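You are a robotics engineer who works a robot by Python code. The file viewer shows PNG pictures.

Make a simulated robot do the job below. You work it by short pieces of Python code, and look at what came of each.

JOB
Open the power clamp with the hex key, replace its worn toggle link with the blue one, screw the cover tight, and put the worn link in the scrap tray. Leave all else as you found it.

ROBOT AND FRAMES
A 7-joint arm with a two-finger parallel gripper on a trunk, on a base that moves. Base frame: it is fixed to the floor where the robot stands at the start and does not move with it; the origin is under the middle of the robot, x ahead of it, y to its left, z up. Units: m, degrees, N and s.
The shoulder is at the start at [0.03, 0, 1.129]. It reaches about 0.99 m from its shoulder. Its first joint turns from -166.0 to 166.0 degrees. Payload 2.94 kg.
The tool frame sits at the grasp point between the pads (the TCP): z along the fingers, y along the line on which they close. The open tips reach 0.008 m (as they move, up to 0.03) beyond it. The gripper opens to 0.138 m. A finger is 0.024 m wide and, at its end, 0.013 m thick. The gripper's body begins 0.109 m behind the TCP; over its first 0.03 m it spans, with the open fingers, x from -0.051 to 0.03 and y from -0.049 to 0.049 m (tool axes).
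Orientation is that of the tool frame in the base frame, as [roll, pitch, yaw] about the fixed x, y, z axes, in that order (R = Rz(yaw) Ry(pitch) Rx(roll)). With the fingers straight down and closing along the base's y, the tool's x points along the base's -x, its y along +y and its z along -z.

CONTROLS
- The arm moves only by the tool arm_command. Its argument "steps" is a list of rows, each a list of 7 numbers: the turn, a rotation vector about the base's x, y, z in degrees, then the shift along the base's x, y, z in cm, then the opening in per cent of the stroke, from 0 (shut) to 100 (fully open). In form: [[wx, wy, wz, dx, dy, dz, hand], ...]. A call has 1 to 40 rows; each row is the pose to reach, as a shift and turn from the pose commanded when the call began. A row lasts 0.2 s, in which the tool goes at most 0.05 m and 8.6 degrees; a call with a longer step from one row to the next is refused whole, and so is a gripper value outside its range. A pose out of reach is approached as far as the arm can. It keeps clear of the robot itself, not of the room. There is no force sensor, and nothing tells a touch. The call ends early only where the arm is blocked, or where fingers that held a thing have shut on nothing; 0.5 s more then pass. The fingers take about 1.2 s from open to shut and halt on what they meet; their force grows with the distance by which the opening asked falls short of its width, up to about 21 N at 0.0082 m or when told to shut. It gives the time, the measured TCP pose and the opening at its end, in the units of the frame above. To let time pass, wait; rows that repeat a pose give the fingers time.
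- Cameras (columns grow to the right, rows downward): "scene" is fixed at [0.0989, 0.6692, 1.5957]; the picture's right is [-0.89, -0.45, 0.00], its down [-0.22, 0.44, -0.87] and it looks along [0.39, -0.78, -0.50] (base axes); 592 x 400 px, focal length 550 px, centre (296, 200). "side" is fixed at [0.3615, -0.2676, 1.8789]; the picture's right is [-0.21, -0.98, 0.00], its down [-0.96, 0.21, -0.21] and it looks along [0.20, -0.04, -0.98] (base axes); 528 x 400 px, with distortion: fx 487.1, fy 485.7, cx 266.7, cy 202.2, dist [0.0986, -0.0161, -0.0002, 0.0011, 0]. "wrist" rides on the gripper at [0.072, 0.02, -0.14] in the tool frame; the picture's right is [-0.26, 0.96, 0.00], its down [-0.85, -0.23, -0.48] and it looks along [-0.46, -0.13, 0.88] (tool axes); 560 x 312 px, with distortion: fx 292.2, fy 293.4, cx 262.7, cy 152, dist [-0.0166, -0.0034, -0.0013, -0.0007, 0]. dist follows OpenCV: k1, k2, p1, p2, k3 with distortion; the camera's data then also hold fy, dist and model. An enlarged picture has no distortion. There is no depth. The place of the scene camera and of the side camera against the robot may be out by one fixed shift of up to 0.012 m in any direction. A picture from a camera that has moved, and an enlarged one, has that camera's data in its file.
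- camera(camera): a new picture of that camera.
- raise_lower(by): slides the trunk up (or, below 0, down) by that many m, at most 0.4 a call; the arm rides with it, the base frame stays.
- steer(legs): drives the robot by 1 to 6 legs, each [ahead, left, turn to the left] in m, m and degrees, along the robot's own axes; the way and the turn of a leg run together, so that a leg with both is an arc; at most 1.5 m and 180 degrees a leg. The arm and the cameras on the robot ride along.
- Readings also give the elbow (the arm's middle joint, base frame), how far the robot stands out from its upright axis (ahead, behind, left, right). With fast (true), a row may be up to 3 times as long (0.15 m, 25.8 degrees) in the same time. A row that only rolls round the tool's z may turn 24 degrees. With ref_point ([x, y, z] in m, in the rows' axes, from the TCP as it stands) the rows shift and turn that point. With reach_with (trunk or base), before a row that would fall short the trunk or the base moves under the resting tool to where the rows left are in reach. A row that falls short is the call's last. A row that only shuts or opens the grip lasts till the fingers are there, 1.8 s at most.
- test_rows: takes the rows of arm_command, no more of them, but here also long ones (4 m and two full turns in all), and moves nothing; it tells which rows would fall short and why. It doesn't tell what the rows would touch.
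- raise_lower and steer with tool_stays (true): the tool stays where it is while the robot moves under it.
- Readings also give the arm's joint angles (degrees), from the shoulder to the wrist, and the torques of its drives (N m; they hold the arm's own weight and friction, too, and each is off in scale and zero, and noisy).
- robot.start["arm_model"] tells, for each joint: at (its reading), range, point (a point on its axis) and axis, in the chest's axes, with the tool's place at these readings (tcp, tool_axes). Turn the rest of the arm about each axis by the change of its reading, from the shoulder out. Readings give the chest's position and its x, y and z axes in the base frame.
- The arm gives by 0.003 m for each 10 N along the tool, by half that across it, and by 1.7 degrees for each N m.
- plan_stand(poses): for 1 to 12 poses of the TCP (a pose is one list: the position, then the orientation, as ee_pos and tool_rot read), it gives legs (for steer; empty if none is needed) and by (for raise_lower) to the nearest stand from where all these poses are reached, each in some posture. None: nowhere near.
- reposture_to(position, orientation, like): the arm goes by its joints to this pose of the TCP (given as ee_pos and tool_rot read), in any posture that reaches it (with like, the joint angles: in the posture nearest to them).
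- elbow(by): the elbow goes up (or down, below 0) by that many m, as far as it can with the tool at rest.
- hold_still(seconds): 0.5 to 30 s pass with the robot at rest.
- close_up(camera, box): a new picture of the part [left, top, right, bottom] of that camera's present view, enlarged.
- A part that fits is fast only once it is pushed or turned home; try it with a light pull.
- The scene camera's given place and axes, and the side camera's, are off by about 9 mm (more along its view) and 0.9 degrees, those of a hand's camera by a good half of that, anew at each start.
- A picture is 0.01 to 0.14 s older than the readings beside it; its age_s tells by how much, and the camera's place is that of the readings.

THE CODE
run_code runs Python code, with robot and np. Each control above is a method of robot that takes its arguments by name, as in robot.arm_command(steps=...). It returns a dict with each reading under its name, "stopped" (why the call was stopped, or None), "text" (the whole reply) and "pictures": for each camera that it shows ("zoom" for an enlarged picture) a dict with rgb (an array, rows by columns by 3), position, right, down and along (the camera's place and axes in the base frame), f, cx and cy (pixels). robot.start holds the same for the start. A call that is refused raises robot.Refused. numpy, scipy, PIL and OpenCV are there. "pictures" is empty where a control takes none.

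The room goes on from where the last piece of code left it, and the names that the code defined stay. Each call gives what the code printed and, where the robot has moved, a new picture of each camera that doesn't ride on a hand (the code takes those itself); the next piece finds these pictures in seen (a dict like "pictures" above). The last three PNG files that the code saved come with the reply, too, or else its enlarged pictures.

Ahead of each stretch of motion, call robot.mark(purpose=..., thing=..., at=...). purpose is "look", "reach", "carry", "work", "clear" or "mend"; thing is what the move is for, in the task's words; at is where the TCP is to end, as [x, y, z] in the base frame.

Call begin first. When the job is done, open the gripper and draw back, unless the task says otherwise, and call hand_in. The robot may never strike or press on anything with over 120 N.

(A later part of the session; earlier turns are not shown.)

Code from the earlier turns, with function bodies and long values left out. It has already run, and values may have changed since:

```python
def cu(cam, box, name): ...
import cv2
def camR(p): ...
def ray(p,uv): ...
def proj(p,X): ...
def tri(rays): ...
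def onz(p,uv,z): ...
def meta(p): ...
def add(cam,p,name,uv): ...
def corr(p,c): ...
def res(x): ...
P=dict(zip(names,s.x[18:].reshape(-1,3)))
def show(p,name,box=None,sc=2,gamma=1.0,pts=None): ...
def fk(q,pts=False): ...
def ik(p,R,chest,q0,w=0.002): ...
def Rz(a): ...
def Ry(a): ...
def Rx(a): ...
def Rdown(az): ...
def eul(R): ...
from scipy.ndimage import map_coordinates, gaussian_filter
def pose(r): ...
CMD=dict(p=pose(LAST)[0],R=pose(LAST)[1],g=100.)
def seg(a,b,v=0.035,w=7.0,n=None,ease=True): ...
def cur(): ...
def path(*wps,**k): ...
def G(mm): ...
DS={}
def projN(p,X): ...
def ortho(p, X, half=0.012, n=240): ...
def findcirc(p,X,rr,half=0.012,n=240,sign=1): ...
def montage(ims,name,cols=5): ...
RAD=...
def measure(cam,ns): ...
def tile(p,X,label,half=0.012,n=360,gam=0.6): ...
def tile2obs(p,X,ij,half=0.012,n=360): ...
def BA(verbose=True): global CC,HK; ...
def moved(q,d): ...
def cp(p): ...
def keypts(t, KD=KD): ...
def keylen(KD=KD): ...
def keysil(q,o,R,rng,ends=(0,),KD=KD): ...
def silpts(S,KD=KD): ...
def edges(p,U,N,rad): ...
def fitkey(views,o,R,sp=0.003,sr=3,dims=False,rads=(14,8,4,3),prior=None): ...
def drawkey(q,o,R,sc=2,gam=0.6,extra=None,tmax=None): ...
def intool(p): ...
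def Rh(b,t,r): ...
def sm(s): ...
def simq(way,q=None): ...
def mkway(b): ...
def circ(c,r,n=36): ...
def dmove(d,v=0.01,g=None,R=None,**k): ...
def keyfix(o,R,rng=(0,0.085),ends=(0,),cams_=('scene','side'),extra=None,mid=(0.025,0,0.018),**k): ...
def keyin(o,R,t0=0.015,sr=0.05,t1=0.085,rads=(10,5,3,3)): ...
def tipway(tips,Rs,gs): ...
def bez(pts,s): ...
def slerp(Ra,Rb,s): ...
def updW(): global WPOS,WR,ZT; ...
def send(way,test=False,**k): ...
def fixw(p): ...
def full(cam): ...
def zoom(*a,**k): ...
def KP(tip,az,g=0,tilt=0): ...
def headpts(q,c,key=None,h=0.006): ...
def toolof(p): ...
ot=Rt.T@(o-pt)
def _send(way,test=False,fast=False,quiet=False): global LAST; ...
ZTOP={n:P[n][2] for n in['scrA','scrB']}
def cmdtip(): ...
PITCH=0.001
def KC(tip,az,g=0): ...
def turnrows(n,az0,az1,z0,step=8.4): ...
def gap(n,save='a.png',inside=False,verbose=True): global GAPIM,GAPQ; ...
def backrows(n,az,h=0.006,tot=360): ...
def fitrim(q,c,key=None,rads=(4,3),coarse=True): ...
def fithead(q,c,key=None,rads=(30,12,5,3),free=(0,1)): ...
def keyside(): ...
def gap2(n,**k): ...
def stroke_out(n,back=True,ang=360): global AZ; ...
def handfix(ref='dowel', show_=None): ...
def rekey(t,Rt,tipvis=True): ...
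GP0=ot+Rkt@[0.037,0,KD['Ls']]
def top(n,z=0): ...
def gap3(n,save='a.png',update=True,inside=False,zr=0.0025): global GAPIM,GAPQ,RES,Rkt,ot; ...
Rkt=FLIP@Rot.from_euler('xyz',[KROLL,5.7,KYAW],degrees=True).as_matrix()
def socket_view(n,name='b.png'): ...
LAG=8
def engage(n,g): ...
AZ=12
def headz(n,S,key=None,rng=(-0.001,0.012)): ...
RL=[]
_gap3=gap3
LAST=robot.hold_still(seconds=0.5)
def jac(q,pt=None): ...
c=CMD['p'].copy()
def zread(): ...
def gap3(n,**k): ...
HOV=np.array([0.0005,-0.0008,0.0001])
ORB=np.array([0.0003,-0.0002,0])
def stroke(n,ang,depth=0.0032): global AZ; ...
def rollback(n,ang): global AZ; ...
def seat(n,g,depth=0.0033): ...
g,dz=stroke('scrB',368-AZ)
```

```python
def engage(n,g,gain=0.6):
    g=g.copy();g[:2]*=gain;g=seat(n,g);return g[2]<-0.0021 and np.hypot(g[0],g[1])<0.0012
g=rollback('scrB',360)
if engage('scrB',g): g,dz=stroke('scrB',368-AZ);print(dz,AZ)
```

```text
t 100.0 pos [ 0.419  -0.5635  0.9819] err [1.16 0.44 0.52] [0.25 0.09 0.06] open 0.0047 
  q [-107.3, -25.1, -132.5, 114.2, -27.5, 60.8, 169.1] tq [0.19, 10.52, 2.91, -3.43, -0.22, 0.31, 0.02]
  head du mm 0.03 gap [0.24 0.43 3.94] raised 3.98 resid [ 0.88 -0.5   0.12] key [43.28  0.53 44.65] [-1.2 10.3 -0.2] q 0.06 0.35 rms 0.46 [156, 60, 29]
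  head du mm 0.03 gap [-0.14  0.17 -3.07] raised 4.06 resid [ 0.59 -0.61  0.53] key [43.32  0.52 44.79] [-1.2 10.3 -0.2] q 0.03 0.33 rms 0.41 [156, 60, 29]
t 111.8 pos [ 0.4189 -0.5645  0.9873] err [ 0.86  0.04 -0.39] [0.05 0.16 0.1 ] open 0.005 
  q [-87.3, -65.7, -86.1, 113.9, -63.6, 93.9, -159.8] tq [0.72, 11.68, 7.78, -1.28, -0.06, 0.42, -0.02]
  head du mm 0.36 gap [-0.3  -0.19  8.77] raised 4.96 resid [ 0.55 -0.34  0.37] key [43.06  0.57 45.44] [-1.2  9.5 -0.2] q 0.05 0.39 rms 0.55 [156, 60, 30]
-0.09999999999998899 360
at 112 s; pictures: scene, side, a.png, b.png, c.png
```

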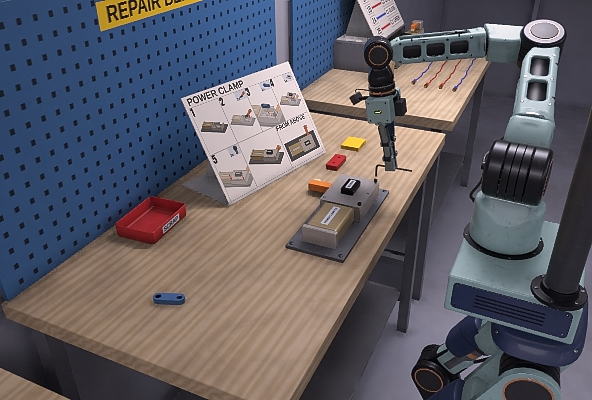

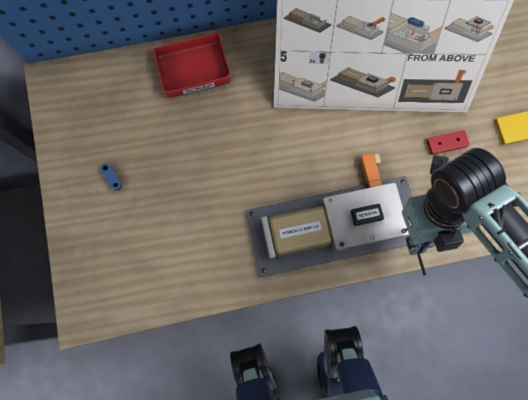

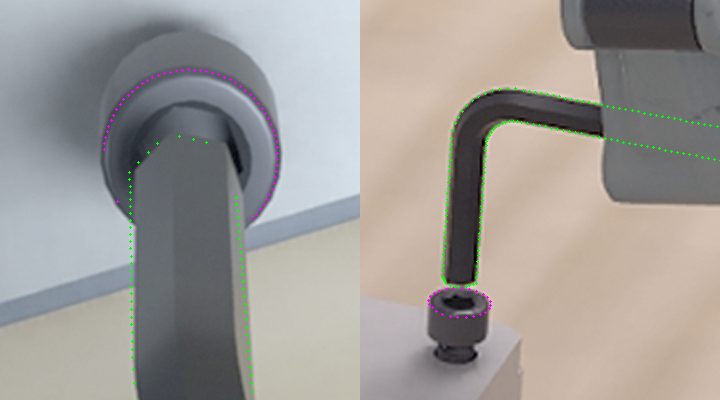

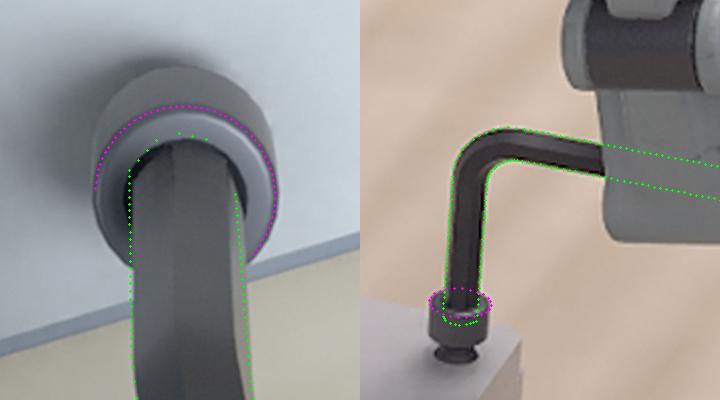

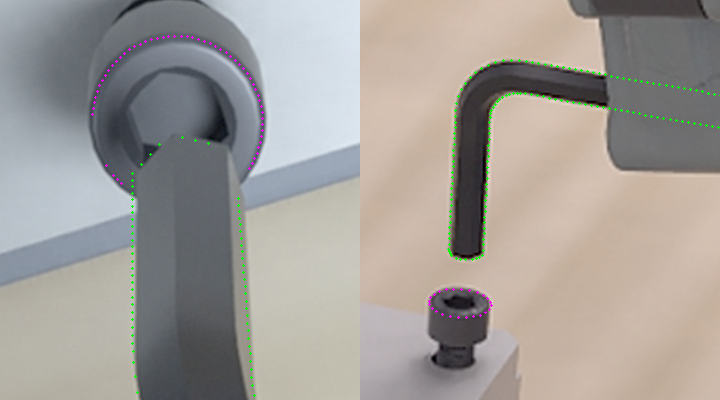

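```python
def sockang(n,save=None):
    q,S,t,Rt=GAPQ;g=gaussian_filter(np.log(q['rgb'].mean(2)+10),0.7);X=top(n,-0.0007);K=np.zeros(g.shape,np.uint8)
    KK=projN(q,t+Rt@ot+keypts(np.arange(0,0.06,0.002))@(Rt@Rkt).T)
    for i in range(len(KK)-1): cv2.fillConvexPoly(K,cv2.convexHull(np.vstack([KK[i],KK[i+1]]).astype(np.int32)),1)
    K=cv2.dilate(K,np.ones((9,9),np.uint8));I=lambda V,a=g,o=1: map_coordinates(a,[V[...,1]-.5,V[...,0]-.5],order=o,mode='nearest')
    As=np.arange(-30,30,1.);sc=[]
    for a in As:
        tot=0
        for k in range(6):
            th=np.radians(AZ+a+30+60*k);nn=np.array([np.cos(th),np.sin(th),0]);tt=np.array([-nn[1],nn[0],0]);best=0
            for ap in np.arange(0.0023,0.00276,0.00007):
                L=X+ap*nn+np.linspace(-0.0012,0.0012,15)[:,None]*tt;ok=I(projN(q,L),K,0)==0
                d=np.clip(I(projN(q,L+nn*0.00011))-I(projN(q,L-nn*0.00011)),-0.25,0.25);best=max(best,abs((d*ok).sum()))
            tot+=best
        sc.append(tot)
    sc=gaussian_filter(np.array(sc),2,mode='wrap');return As[sc.argmax()]
def screwxy(n):
    q,S,t,Rt=GAPQ;W=zoom('wrist',P['dowel'],k=6)
    if W is None: return None
    DS[W['stop']]=np.r_[t-W['tool'][0],0,0,0];Y,r,sc_,vis=findcirc(W,P['dowel'],RAD['dowel']);return (P['dowel']-Y),sc_
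print(sockang('scrB'),screwxy('scrB'));socket_view('scrB','a.png')
S=zoom('scene',P['scrB'],k=25);D=zoom('side',P['scrB'],k=25);montage([S['rgb'],D['rgb']],'b.png')
```

```text
3.0 (array([-0.0002, -0.0002,  0.    ]), np.float64(0.8363802437938797))
at 112 s; pictures: a.png, b.png
```

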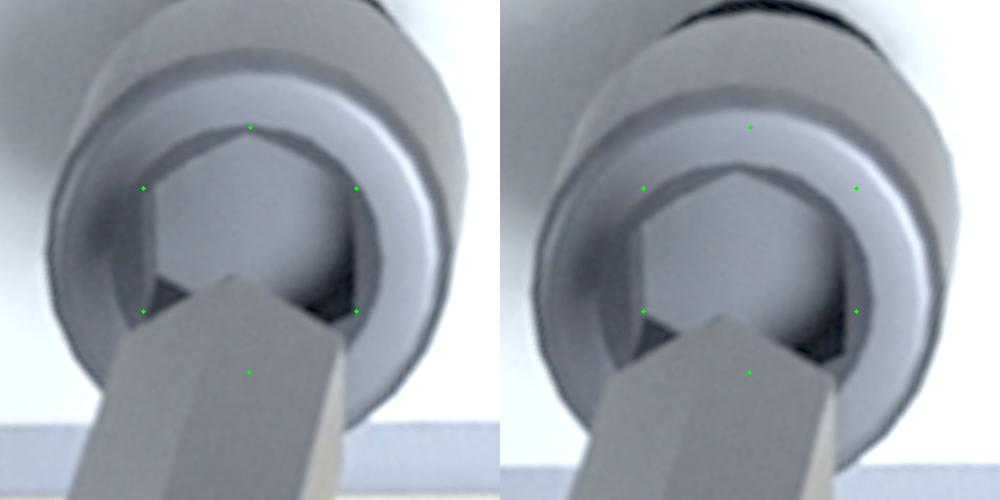

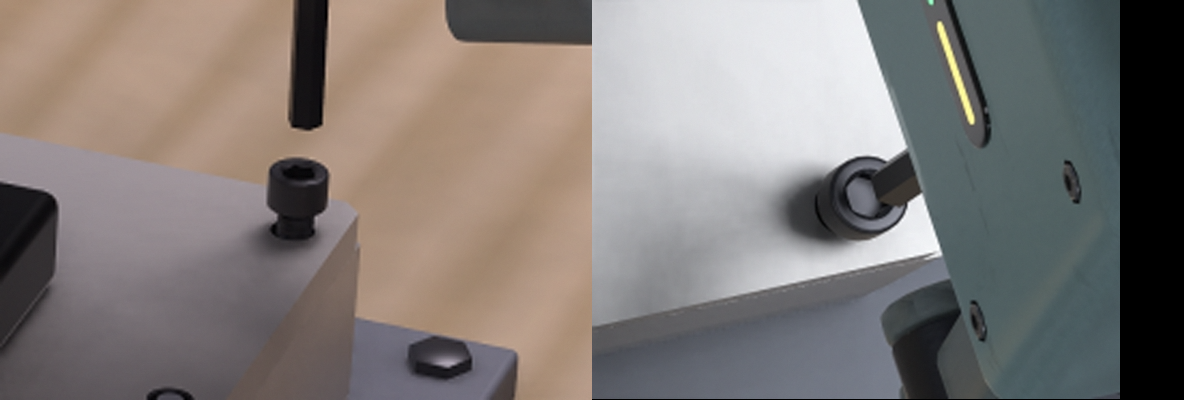

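```python
HOV=np.array([0.0006,-0.0007,0.0002])
g=rollback('scrB',360)
g[:2]=g[:2]+np.array([0.0003,0.0002])*0.4/0.6
ok=engage('scrB',g)
if ok:
    z0=ZTOP['scrB'];way=[(p-ORB,R,g_) for p,R,g_ in turnrows('scrB',AZ,188,z0-0.0032)];send(way);AZ=188
    g=gap3('scrB',zr=0.001,save='c.png',update=False)
```

```text
t 116.0 pos [ 0.4175 -0.5643  0.9839] err [ 0.17 -0.26  1.44] [ 0.05  0.01 -0.02] open 0.005 
  q [-108.0, -23.4, -134.2, 115.1, -25.8, 59.2, 167.4] tq [0.31, 9.9, 2.46, -3.46, -0.25, 0.24, 0.01]
  head du mm 0.36 gap [-0.08  0.11  4.72] raised 4.98 resid [ 0.67 -0.58  1.16] key [42.98  0.51 45.65] [-1.2  9.4 -0.2] q 0.07 0.34 rms 0.41 [156, 60, 30]
  head du mm 0.25 gap [-0.14  0.6  -3.69] raised 4.88 resid [0.56 0.28 0.69] key [43.01  0.65 45.74] [-1.1  9.7 -0.3] q 0.03 0.31 rms 0.53 [156, 60, 30]
t 122.4 pos [ 0.4874 -0.5604  0.9754] err [ 0.52 -1.18 -0.95] [-0.01 -0.27 -0.01] open 0.0049 
  q [-82.5, -53.3, -94.4, 117.4, -57.5, 60.7, 4.2] tq [0.65, 10.27, 7.24, -2.26, -0.22, -0.02, 0.05]
  head du mm 0.36 gap [-0.22  0.59 -3.76] raised 5.26 resid [-0.41  0.45  0.14] key [42.89  0.31 46.46] [-1.2  9.2 -0. ] q 0.04 0.33 rms 0.48 [155, 60, 30]
at 122 s; pictures: scene, side, a.png, b.png, c.png
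```

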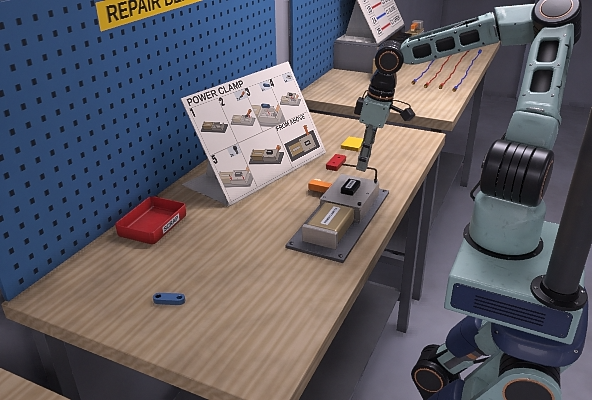

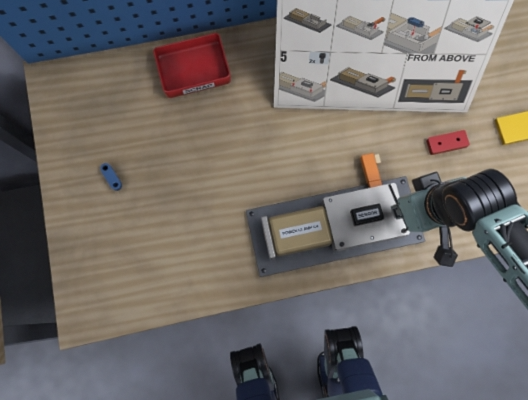

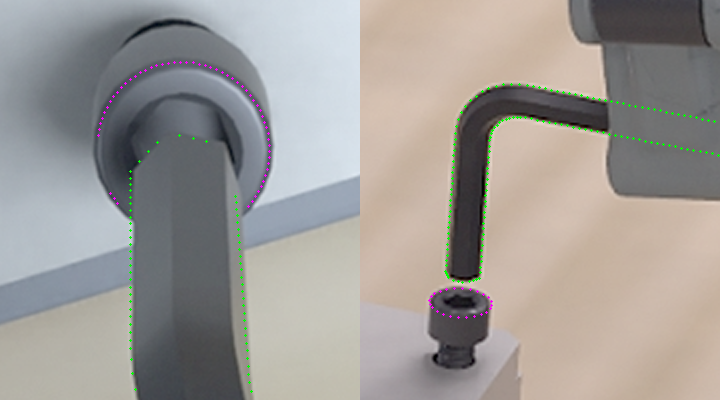

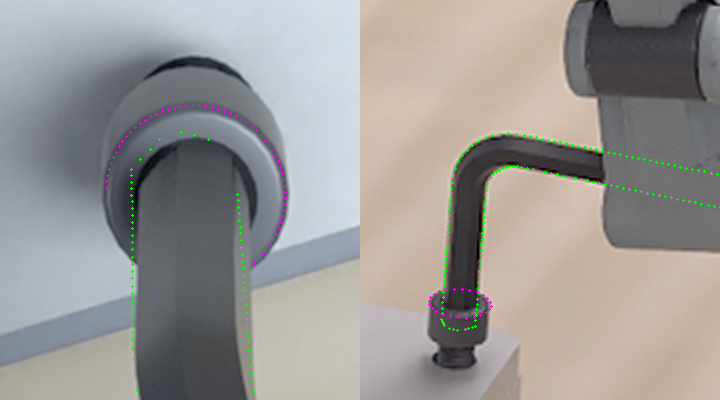

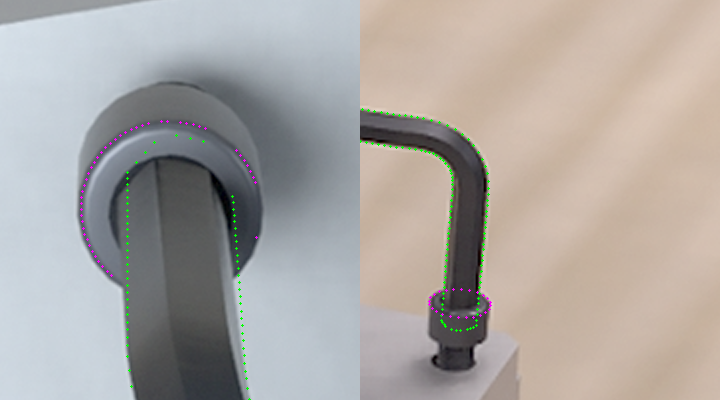

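```python
g,dz=stroke('scrB',368-AZ);print(dz,AZ)
print(sockang('scrB'),screwxy('scrB'))
S=zoom('scene',P['scrB'],k=25);D=zoom('side',P['scrB'],k=25);montage([S['rgb'],D['rgb']],'b.png')
```

```text
t 128.1 pos [ 0.4196 -0.5653  0.9884] err [ 1.64 -0.77 -0.49] [ 0.15 -0.14  0.07] open 0.0046 
  q [-86.7, -65.0, -86.0, 114.3, -63.2, 92.8, -160.0] tq [-0.07, 11.74, 7.95, -1.7, -0.02, 0.46, 0.06]
  head du mm 0.36 gap [0.78 0.24 8.95] raised 5.03 resid [ 1.5  -0.06  0.41] key [42.72  0.4  47.03] [-1.2  8.6 -0.1] q 0.05 0.34 rms 0.54 [156, 60, 31]
-0.7000000000000339 360
2.0 (array([-0.0002, -0.0005,  0.    ]), np.float64(0.8349630579539034))
at 128 s; pictures: scene, side, c.png, b.png
```

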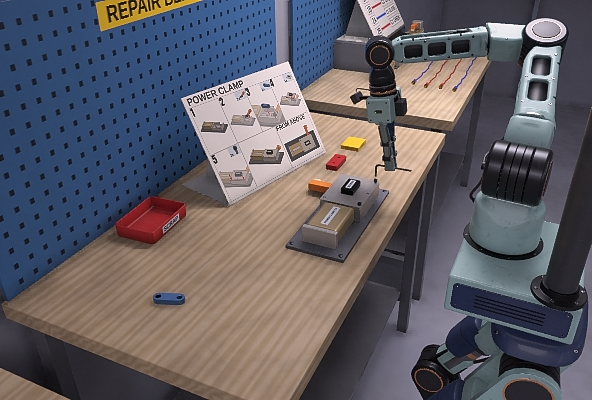

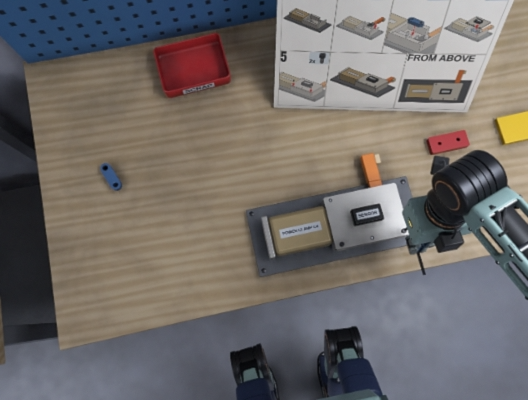

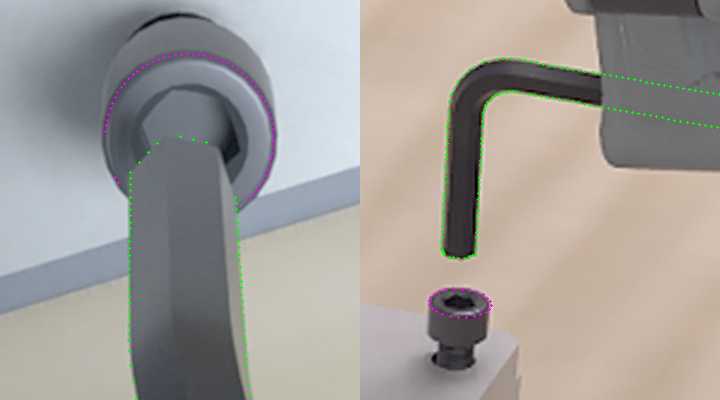

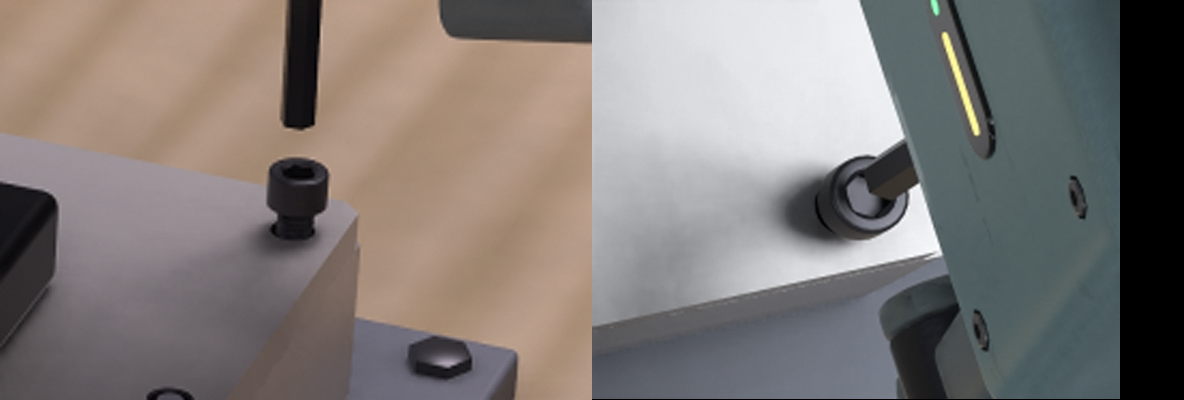

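```python
def transfer(n0,n1,az1):
    # shift to the other screw while turning; the rest of the turn as a pure roll
    tot=AZ-az1;s=np.sign(tot);a=top(n0,0.009);b=top(n1,0.010);zc=max(a[2],b[2])+0.003;k=6;turn=s*min(abs(tot),48)
    way=[KC(bez([a,np.r_[a[:2],zc],np.r_[b[:2],zc],b],u),AZ-turn*u) for u in np.arange(1,k+1)/k]
    rest=tot-turn
    if abs(rest)>1:
        m=int(np.ceil(abs(rest)/8.4));way+=[KC(b,AZ-turn-rest*u) for u in np.arange(1,m+1)/m]
    return way
def transfer2(n0,n1,az1):
    # first shift the hand to the hover pose of az1 (up to a roll), then roll
    tot=AZ-az1;b=KC(top(n1,0.010)+[0,0,max(0,ZTOP[n0]-ZTOP[n1]-0.002)],az1);k=6;first=np.sign(tot)*min(abs(tot),45)
    a=cur();mid=(b[0],b[1]@Rz(-(tot-first)),0)
    way=[(a[0]+(b[0]-a[0])*sm(u),slerp(a[1],mid[1],u),0) for u in np.arange(1,k+1)/k];m=int(np.ceil(abs(tot-first)/23))
    way+=[(b[0],mid[1]@Rz((tot-first)*u),0) for u in np.arange(1,m+1)/m]
    return way+[KC(top(n1,z)-HOV,az1) for z in(0.009,0.0065,0.004)]
ZTOP['scrA']=P['scrA'][2]+0.00022
for az in(0.3,60.3):
    way=transfer2('scrB','scrA',az);print(az,len(way),min((p+R@ot)[2] for p,R,g_ in way[:-3]));send(way,test=True)
send(way+[KC(top('scrA'),a) for a in np.linspace(90,430,14)],test=True)
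```

```text
0.3 23 0.9348454023955787
every row is in reach
60.3 21 0.9348454023955787
every row is in reach
would fall short: row 35 (row 35: joint 2, 7 at its end (1 is at the shoulder); short by 0.019 m and 29.0 degrees; another posture of the arm reaches the last pose; with reach_with the robot looks for a place from which the rows are in reach)
at 128 s; pictures: scene, side
```

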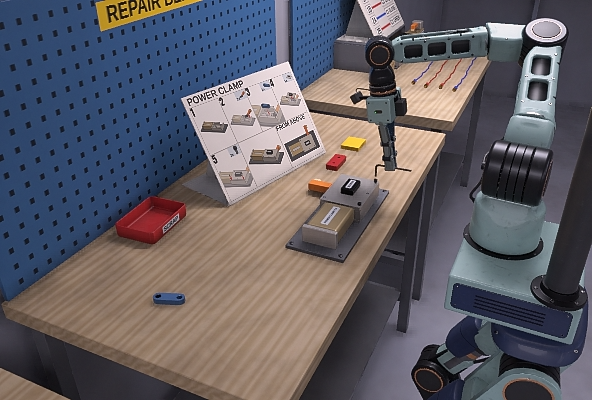

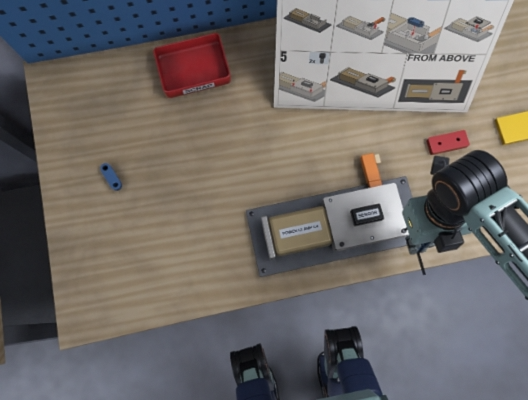

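```python
HOVS={'scrB':HOV.copy(),'scrA':np.array([0.0008,-0.0004,0.0002])};HOV=HOVS['scrA']
robot.mark(purpose='work',thing='cover screw',at=[float(v) for v in KP(top('scrA',-0.003),0.3)[0]])
send(transfer2('scrB','scrA',0.3));AZ=0.3
g=gap3('scrA',zr=0.0003);print(sockang('scrA'));socket_view('scrA')
```

```text
t 133.4 pos [ 0.4176 -0.4395  0.9794] err [1.41 1.17 0.93] [ 0.05 -0.1  -0.03] open 0.0046 
  q [-131.1, -11.8, -145.9, 126.4, -12.6, 52.4, 172.8] tq [-0.01, 8.23, 1.3, -3.7, -0.23, 0.32, 0.08]
  head du mm 0.02 gap [ 0.5  -0.11  5.88] raised -0.0 resid [ 1.18 -0.5   2.03] key [42.78  0.41 47.01] [-1.2  8.6 -0.1] q 0.04 0.34 rms 0.26 [156, 60, 32]
5.0
at 133 s; pictures: scene, side, a.png, b.png
```

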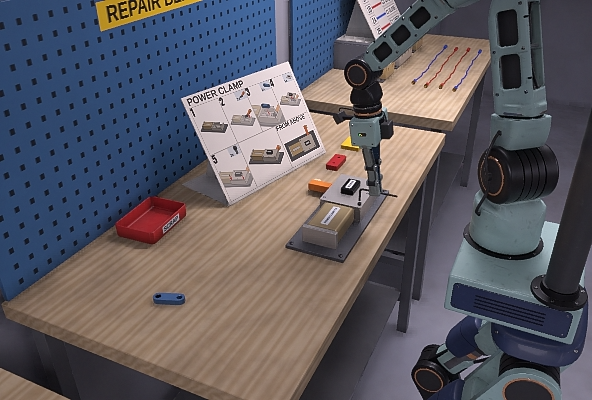

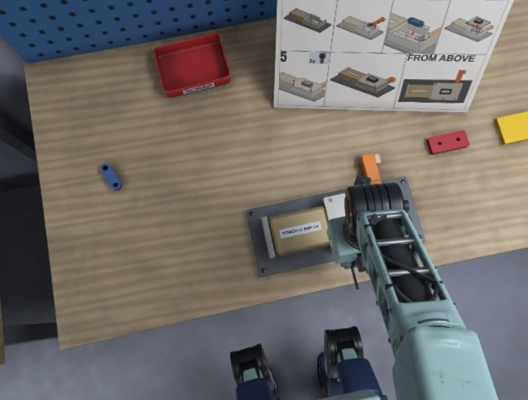

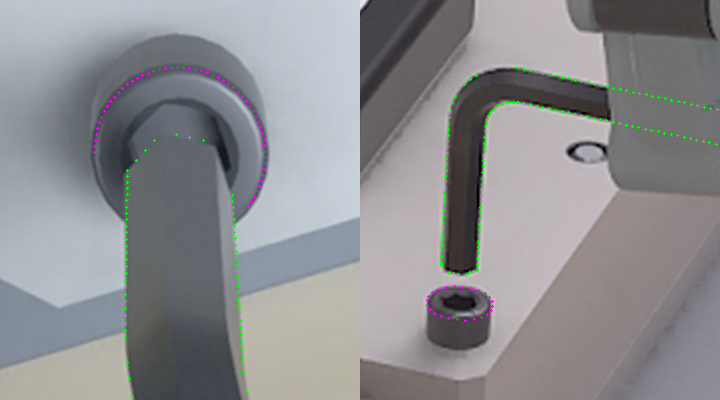

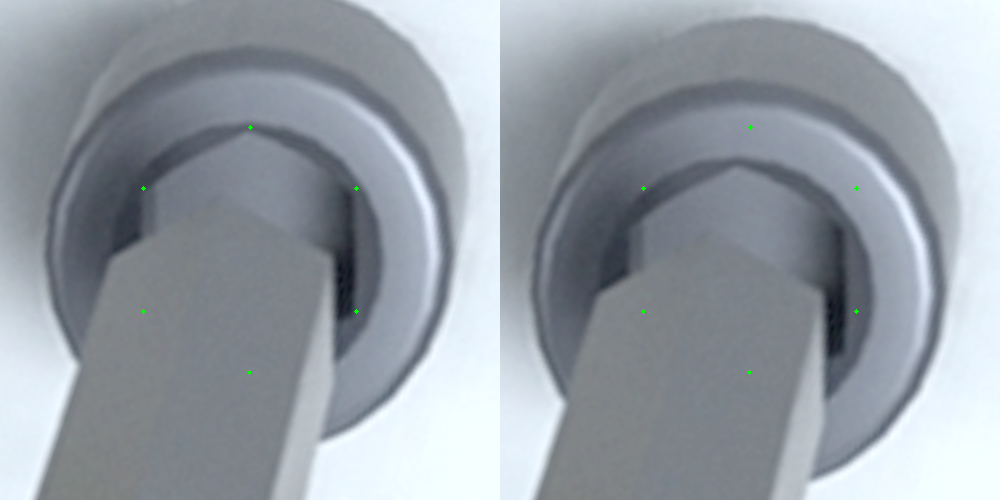

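```python
send([(CMD['p']+[0,0,-0.009],CMD['R'],0)],test=True)
g[2]-=0.0005
ok=engage('scrA',g)
if ok:
    ORB=np.array([0.0003,-0.0002,0.0006])
    g,dz=stroke('scrA',388-AZ);print(dz,AZ,sockang('scrA'))
```

```text
every row is in reach
  head du mm 0.02 gap [-0.07 -0.21 -2.42] raised 0.08 resid [ 1.09 -1.14  2.44] key [42.74  0.43 46.86] [-1.2  8.6 -0.1] q 0.03 0.33 rms 0.37 [156, 60, 32]
t 145.5 pos [ 0.42   -0.4539  0.9839] err [ 1.11 -1.18 -0.17] [0.34 0.08 0.12] open 0.005 
  q [-95.1, -65.3, -80.9, 126.3, -62.3, 90.8, -158.9] tq [-0.23, 10.51, 7.6, -1.45, -0.03, 0.3, 0.07]
  head du mm 0.02 gap [-0.59 -1.57  9.95] raised 1.03 resid [ 0.01 -1.99  1.83] key [42.58  0.45 47.29] [-1.2  7.8 -0.1] q 0.05 0.57 rms 0.3 [160, 60, 32]
-0.09999999999998899 380.0 0.0
at 146 s; pictures: scene, side, b.png, c.png
```

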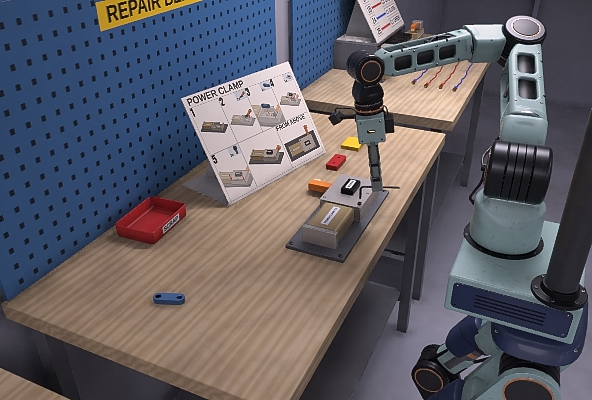

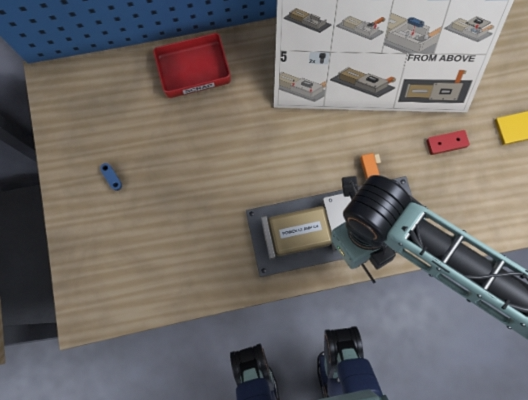

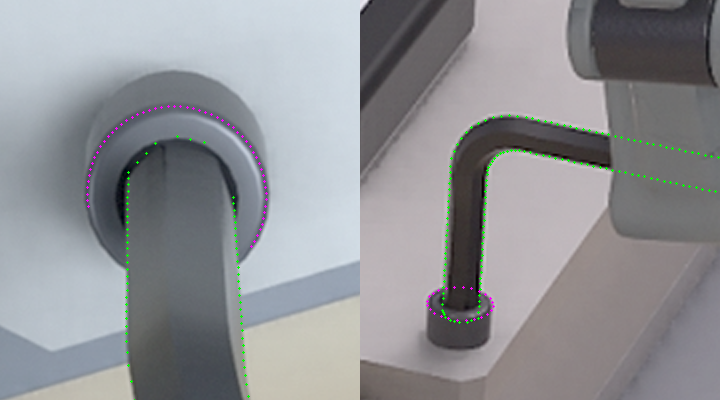

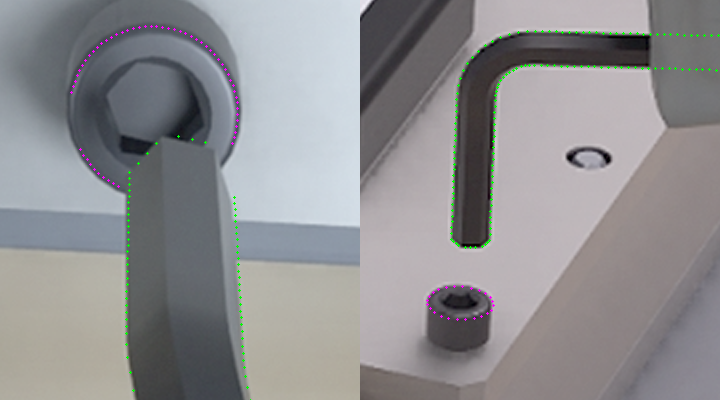

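```python
HOV=np.array([0.0008,-0.0009,0.0010]);ORB=np.array([0.0003,-0.0005,0.0010])
for i in range(2):
    g=rollback('scrA',360)
    if not engage('scrA',g): print('not seated');break
    HOV=0.5*HOV+0.25*(RL[-1][1]+RL[-2][1])
    g,dz=stroke('scrA',388-AZ);print(dz,AZ,sockang('scrA'))
    if abs(dz)>0.35: break
```

```text
t 149.6 pos [ 0.4179 -0.4521  0.9789] err [0.04 0.12 0.46] [0.13 0.07 0.24] open 0.005 
  q [-114.9, -13.9, -128.5, 127.4, -20.6, 51.6, 159.4] tq [0.5, 7.85, 1.73, -3.29, -0.1, 0.18, -0.01]
  head du mm 0.02 gap [-0.09 -0.42  3.86] raised 0.99 resid [ 0.74 -1.57  0.55] key [42.59  0.44 47.02] [-1.2  7.8 -0.1] q 0.06 0.5 rms 0.27 [157, 60, 32]
  head du mm 0.02 gap [-0.03  0.02 -3.43] raised 1.07 resid [ 0.81 -1.34  0.62] key [42.54  0.5  47.15] [-1.2  8.  -0.1] q 0.02 0.38 rms 0.53 [152, 60, 30]
t 161.1 pos [ 0.4199 -0.4508  0.9832] err [ 1.36  1.75 -1.25] [ 0.47 -0.01 -0.1 ] open 0.0048 
  q [-95.4, -67.9, -79.5, 127.0, -63.9, 92.3, -157.1] tq [-0.17, 10.51, 7.77, -1.43, -0.03, 0.36, 0.0]
  head du mm 0.02 gap [1.06 1.68 7.55] raised 2.03 resid [ 1.34  0.99 -0.49] key [42.56  0.54 47.22] [-1.2  8.  -0.2] q 0.04 0.35 rms 0.45 [160, 60, 32]
-0.040000000000040004 380.0 1.0
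t 165.2 pos [ 0.4182 -0.4506  0.9798] err [0.12 1.26 0.09] [-0.05 -0.03  0.07] open 0.0048 
  q [-115.5, -13.9, -128.4, 127.4, -20.9, 52.0, 160.5] tq [-0.12, 7.21, 1.59, -3.34, -0.25, 0.21, 0.11]
  head du mm 0.02 gap [0.65 1.68 4.29] raised 1.99 resid [1.38 0.71 1.19] key [42.57  0.5  47.36] [-1.1  8.  -0.2] q 0.06 0.33 rms 0.34 [157, 60, 32]
  head du mm 0.02 gap [ 0.19  0.1  -3.3 ] raised 2.19 resid [1.45 0.02 1.41] key [42.58  0.45 47.31] [-1.2  8.1 -0.1] q 0.03 0.35 rms 0.42 [153, 60, 31]
t 176.8 pos [ 0.4198 -0.451   0.9855] err [ 1.21  1.53 -0.29] [0.15 0.31 0.03] open 0.005 
  q [-95.7, -67.8, -79.3, 126.6, -63.7, 93.0, -157.2] tq [0.04, 10.13, 7.04, -1.43, -0.12, 0.38, 0.05]
  head du mm 0.02 gap [0.38 0.59 7.9 ] raised 3.03 resid [1.46 0.27 0.73] key [42.14  0.49 48.23] [-1.2  6.9 -0.1] q 0.04 0.38 rms 0.28 [160, 60, 32]
-0.160000000000049 380.0 4.0
at 177 s; pictures: scene, side, a.png, b.png, c.png
```

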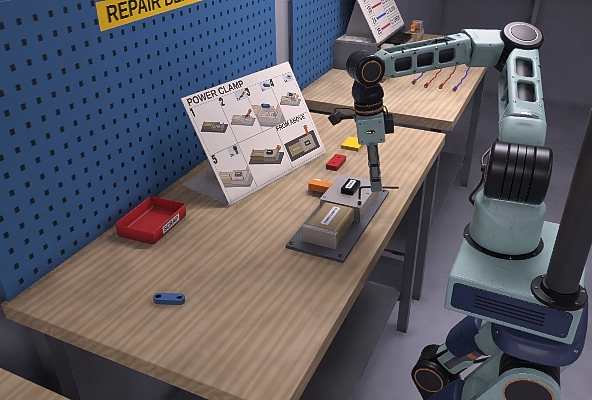

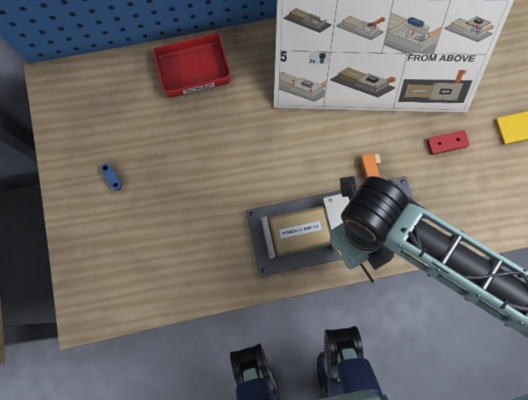

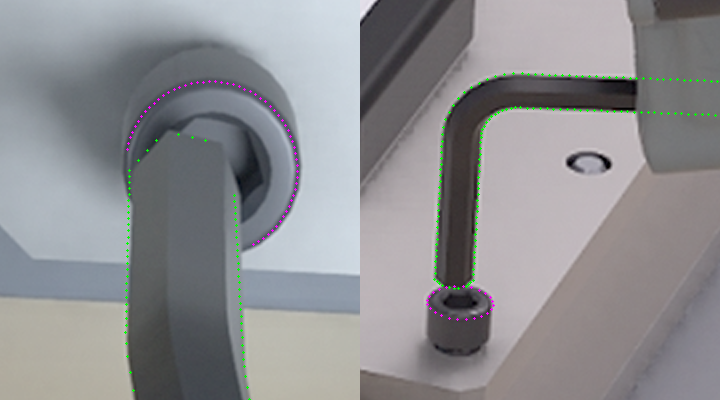

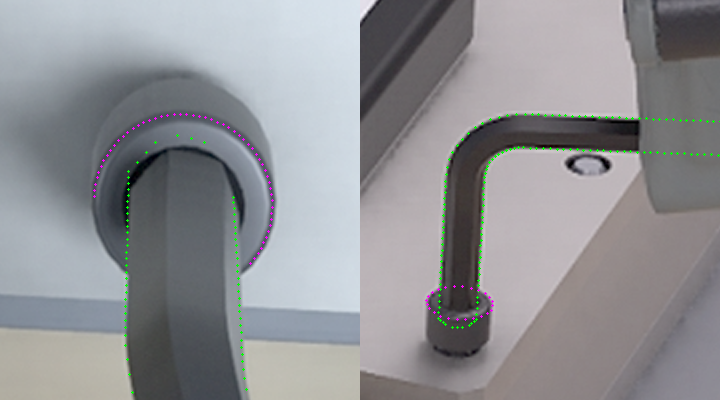

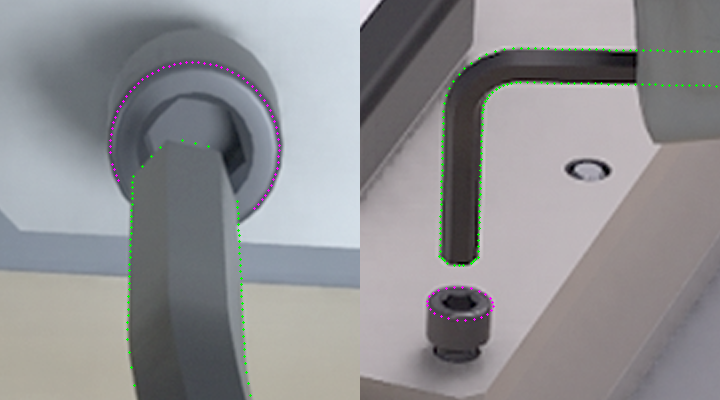

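```python
def engage(n,g,gain=0.8):
    g=g.copy();g[:2]*=gain;g=seat(n,g);return g[2]<-0.0021 and np.hypot(g[0],g[1])<0.0012
for i in range(2):
    HOV=0.4*HOV+0.6*(RES+[0.0002,-0.0003,0.0003])
    g=rollback('scrA',360)
    if not engage('scrA',g): print('not seated');break
    g,dz=stroke('scrA',(388 if i==0 else 396)-AZ);print(dz,AZ,sockang('scrA'))
    if abs(dz)>0.35: break
print(screwxy('scrA'))
```

```text
t 180.8 pos [ 0.4175 -0.4544  0.9797] err [ 0.5  -1.39 -1.05] [ 0.05 -0.01 -0.07] open 0.005 
  q [-113.3, -13.1, -127.6, 128.1, -19.8, 50.8, 158.6] tq [0.42, 7.65, 1.57, -3.38, -0.2, 0.15, -0.05]
  head du mm 0.02 gap [-0.95 -1.21  3.5 ] raised 2.87 resid [ 0.57 -1.32  0.48] key [42.06  0.43 48.34] [-1.2  6.8 -0.1] q 0.07 0.53 rms 0.24 [157, 60, 33]
  head du mm 0.02 gap [ 0.88  0.05 -0.72] raised 3.07 resid [ 0.98 -1.4   2.24] key [42.67  0.37 47.25] [-1.2  8.3 -0.1] q 0.03 0.44 rms 0.49 [150, 60, 31]
not seated
(array([-0.0002,  0.0002,  0.    ]), np.float64(0.8623448859642759))
at 182 s; pictures: scene, side, a.png, b.png
```

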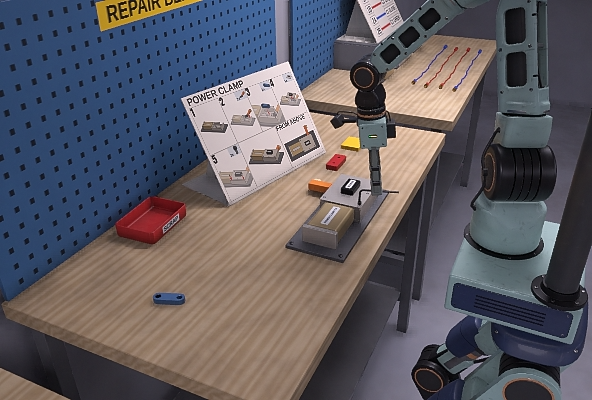

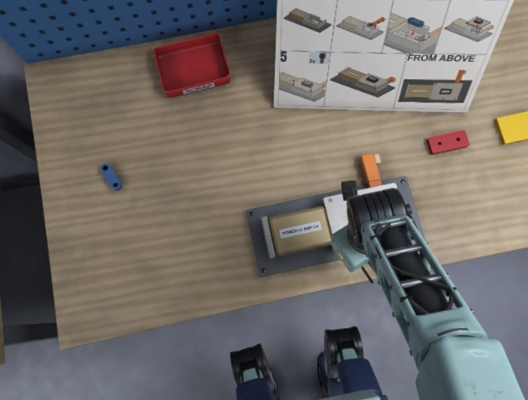

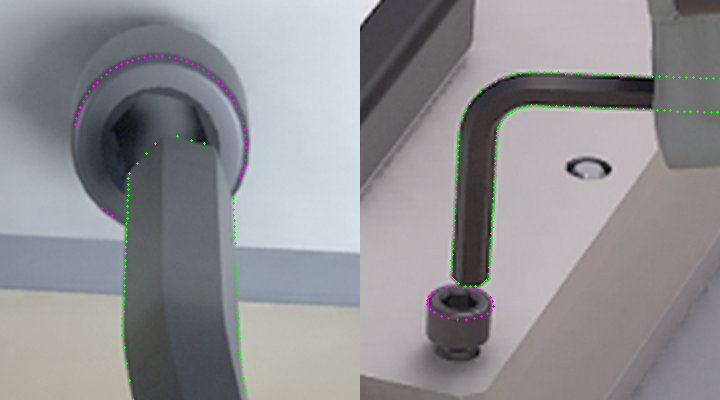

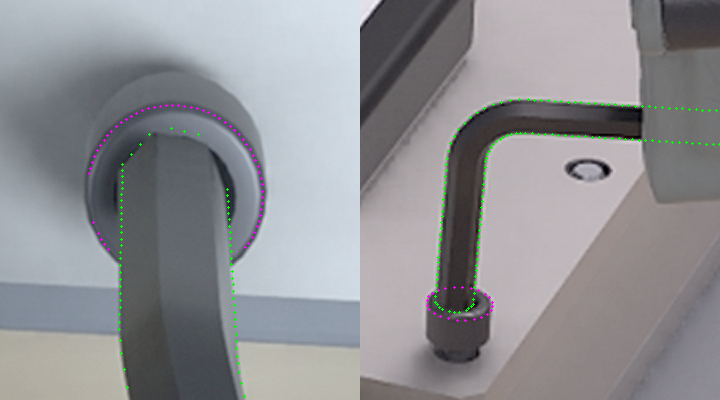

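```python
def nudge(n):
    r=np.r_[RES[:2],HOV[2]]+Rz(AZ)@[0.0002,0,0]
    send([KC(top(n,z)-r,AZ) for z in(-0.0016,-0.0024,-0.0032)],quiet=True);g=gap3(n,save='b.png',zr=0.0004)
    return g[2]<-0.0021 and np.hypot(g[0],g[1])<0.0012
def engage(n,g,gain=0.75):
    g=g.copy();g[:2]*=gain;g+=Rz(AZ)@[0.0003,0,0];g=seat(n,g,depth=0.0031);ok=g[2]<-0.0021 and np.hypot(g[0],g[1])<0.0012
    return ok or (np.hypot(g[0],g[1])<0.0016 and nudge(n))
HOV=np.array([0.0009,-0.0008,0.0007])
if nudge('scrA'):
    g,dz=stroke('scrA',388-AZ);print(dz,AZ,sockang('scrA'))
    if abs(dz)<0.35:
        g=rollback('scrA',360)
        if engage('scrA',g):
            g,dz=stroke('scrA',396-AZ);print(dz,AZ,sockang('scrA'));print(screwxy('scrA'))
```

```text
head du mm 0.02 gap [-0.01  0.7  -1.1 ] raised 3.15 resid [ 0.93 -0.72  2.29] key [42.84  0.63 46.63] [-1.1  8.8 -0.2] q 0.03 0.35 rms 0.62 [149, 60, 32]
at 183 s; pictures: scene, side, b.png
```

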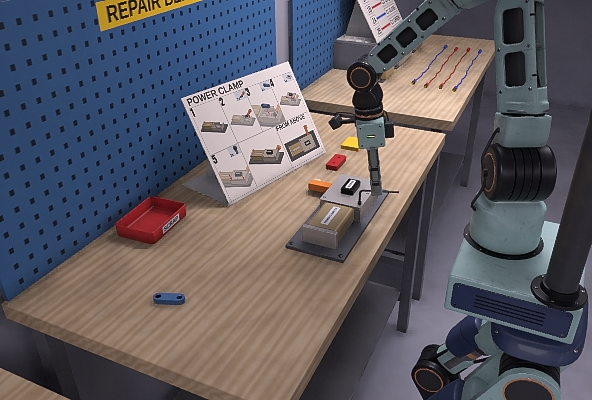

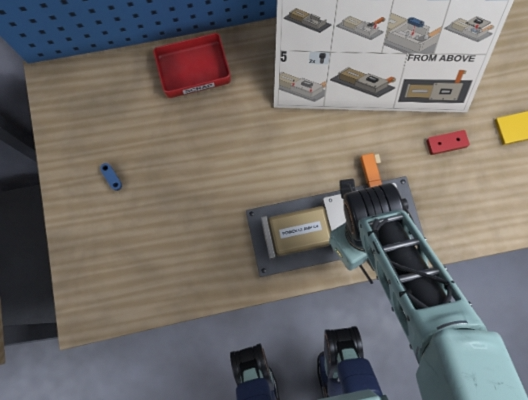

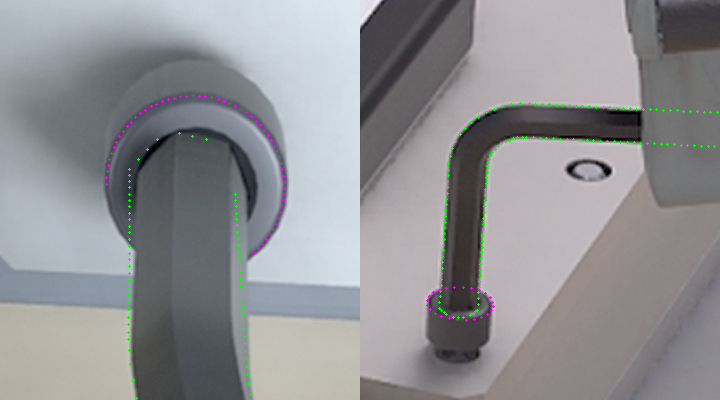

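```python
c=CMD['p'].copy()
send([(c+[0.0001,-0.001,0.0006],CMD['R'],0),(c+[0.0001,-0.0009,-0.0004],CMD['R'],0),(c+[0.0001,-0.0007,-0.001],CMD['R'],0)])
g=gap3('scrA',zr=0.0004)
```

```text
t 183.5 pos [ 0.4187 -0.4533  0.9721] err [ 0.76 -0.95 -0.77] [0.32 0.12 0.12] open 0.0047 
  q [-115.4, -15.6, -128.3, 127.5, -22.5, 51.5, 161.5] tq [0.59, 8.12, 1.71, -3.1, -0.29, 0.52, 0.04]
  head du mm 0.02 gap [-0.12  0.34 -3.67] raised 3.11 resid [ 0.74 -0.61  0.45] key [42.86  0.6  46.39] [-1.1  8.9 -0.2] q 0.03 0.37 rms 0.58 [153, 60, 30]
at 183 s; pictures: scene, side, a.png
```

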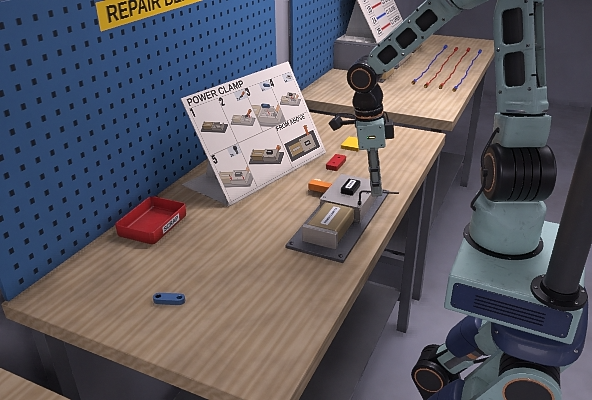

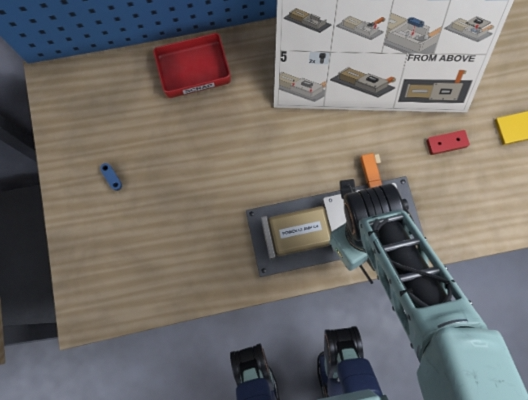

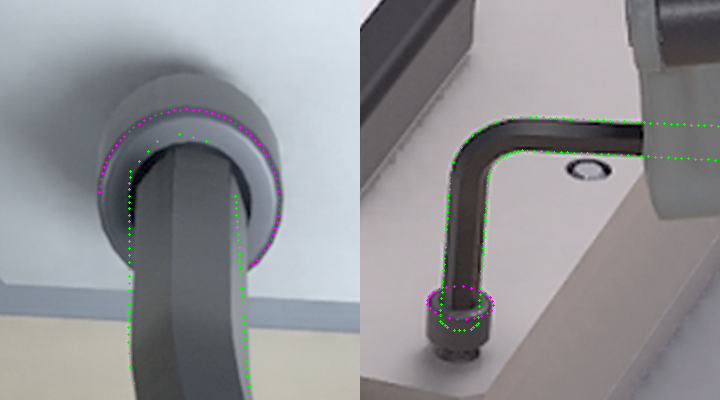

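```python
ORB=np.array([0.0003,-0.0004,0.0007])
g,dz=stroke('scrA',388-AZ);print(dz,AZ,sockang('scrA'))
if abs(dz)<0.35:
    g=rollback('scrA',360)
    if engage('scrA',g):
        g,dz=stroke('scrA',396-AZ);print(dz,AZ,sockang('scrA'));print(screwxy('scrA'))
```

```text
t 193.9 pos [ 0.4202 -0.4515  0.9853] err [ 1.27  1.01 -1.36] [0.16 0.28 0.04] open 0.005 
  q [-96.6, -68.0, -79.7, 125.9, -63.5, 94.0, -157.0] tq [-0.21, 10.48, 7.4, -1.61, -0.02, 0.39, 0.05]
  head du mm 0.02 gap [0.36 0.16 7.55] raised 4.01 resid [ 1.31 -0.04 -0.05] key [42.57  0.58 47.05] [-1.2  7.9 -0.2] q 0.05 0.43 rms 0.5 [160, 60, 32]
-0.09999999999998899 380.0 4.0
t 198.1 pos [ 0.4197 -0.4512  0.9816] err [1.89 1.1  0.06] [ 0.07 -0.05  0.15] open 0.005 
  q [-115.8, -13.5, -129.2, 127.1, -20.0, 52.2, 159.2] tq [0.54, 7.69, 1.44, -3.34, -0.18, 0.2, 0.01]
  head du mm -0.08 gap [0.9  1.05 3.87] raised 3.91 resid [1.87 0.27 0.51] key [42.49  0.52 47.11] [-1.2  7.8 -0.2] q 0.08 0.45 rms 0.35 [157, 60, 32]
  head du mm -0.08 gap [-0.24  0.22 -3.5 ] raised 4.05 resid [1.78 0.34 0.26] key [42.45  0.55 47.09] [-1.2  7.9 -0.2] q 0.09 0.33 rms 0.44 [148, 60, 32]
t 209.6 pos [ 0.4218 -0.4571  0.9862] err [ 1.21  0.07 -1.44] [ 0.21  0.12 -0.28] open 0.0046 
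  q [-95.5, -68.4, -78.7, 126.7, -64.9, 93.7, -164.8] tq [-0.17, 10.65, 7.13, -1.47, -0.07, 0.41, 0.08]
  head du mm -0.18 gap [1.01 0.26 7.63] raised 4.86 resid [ 1.5   0.09 -0.47] key [42.32  0.55 47.49] [-1.2  7.2 -0.1] q 0.05 0.49 rms 0.63 [155, 60, 31]
-0.21999999999999797 388.0 3.0
(array([-0.0001,  0.0003,  0.    ]), np.float64(0.8601598780665386))
at 210 s; pictures: scene, side, a.png, b.png, c.png
```

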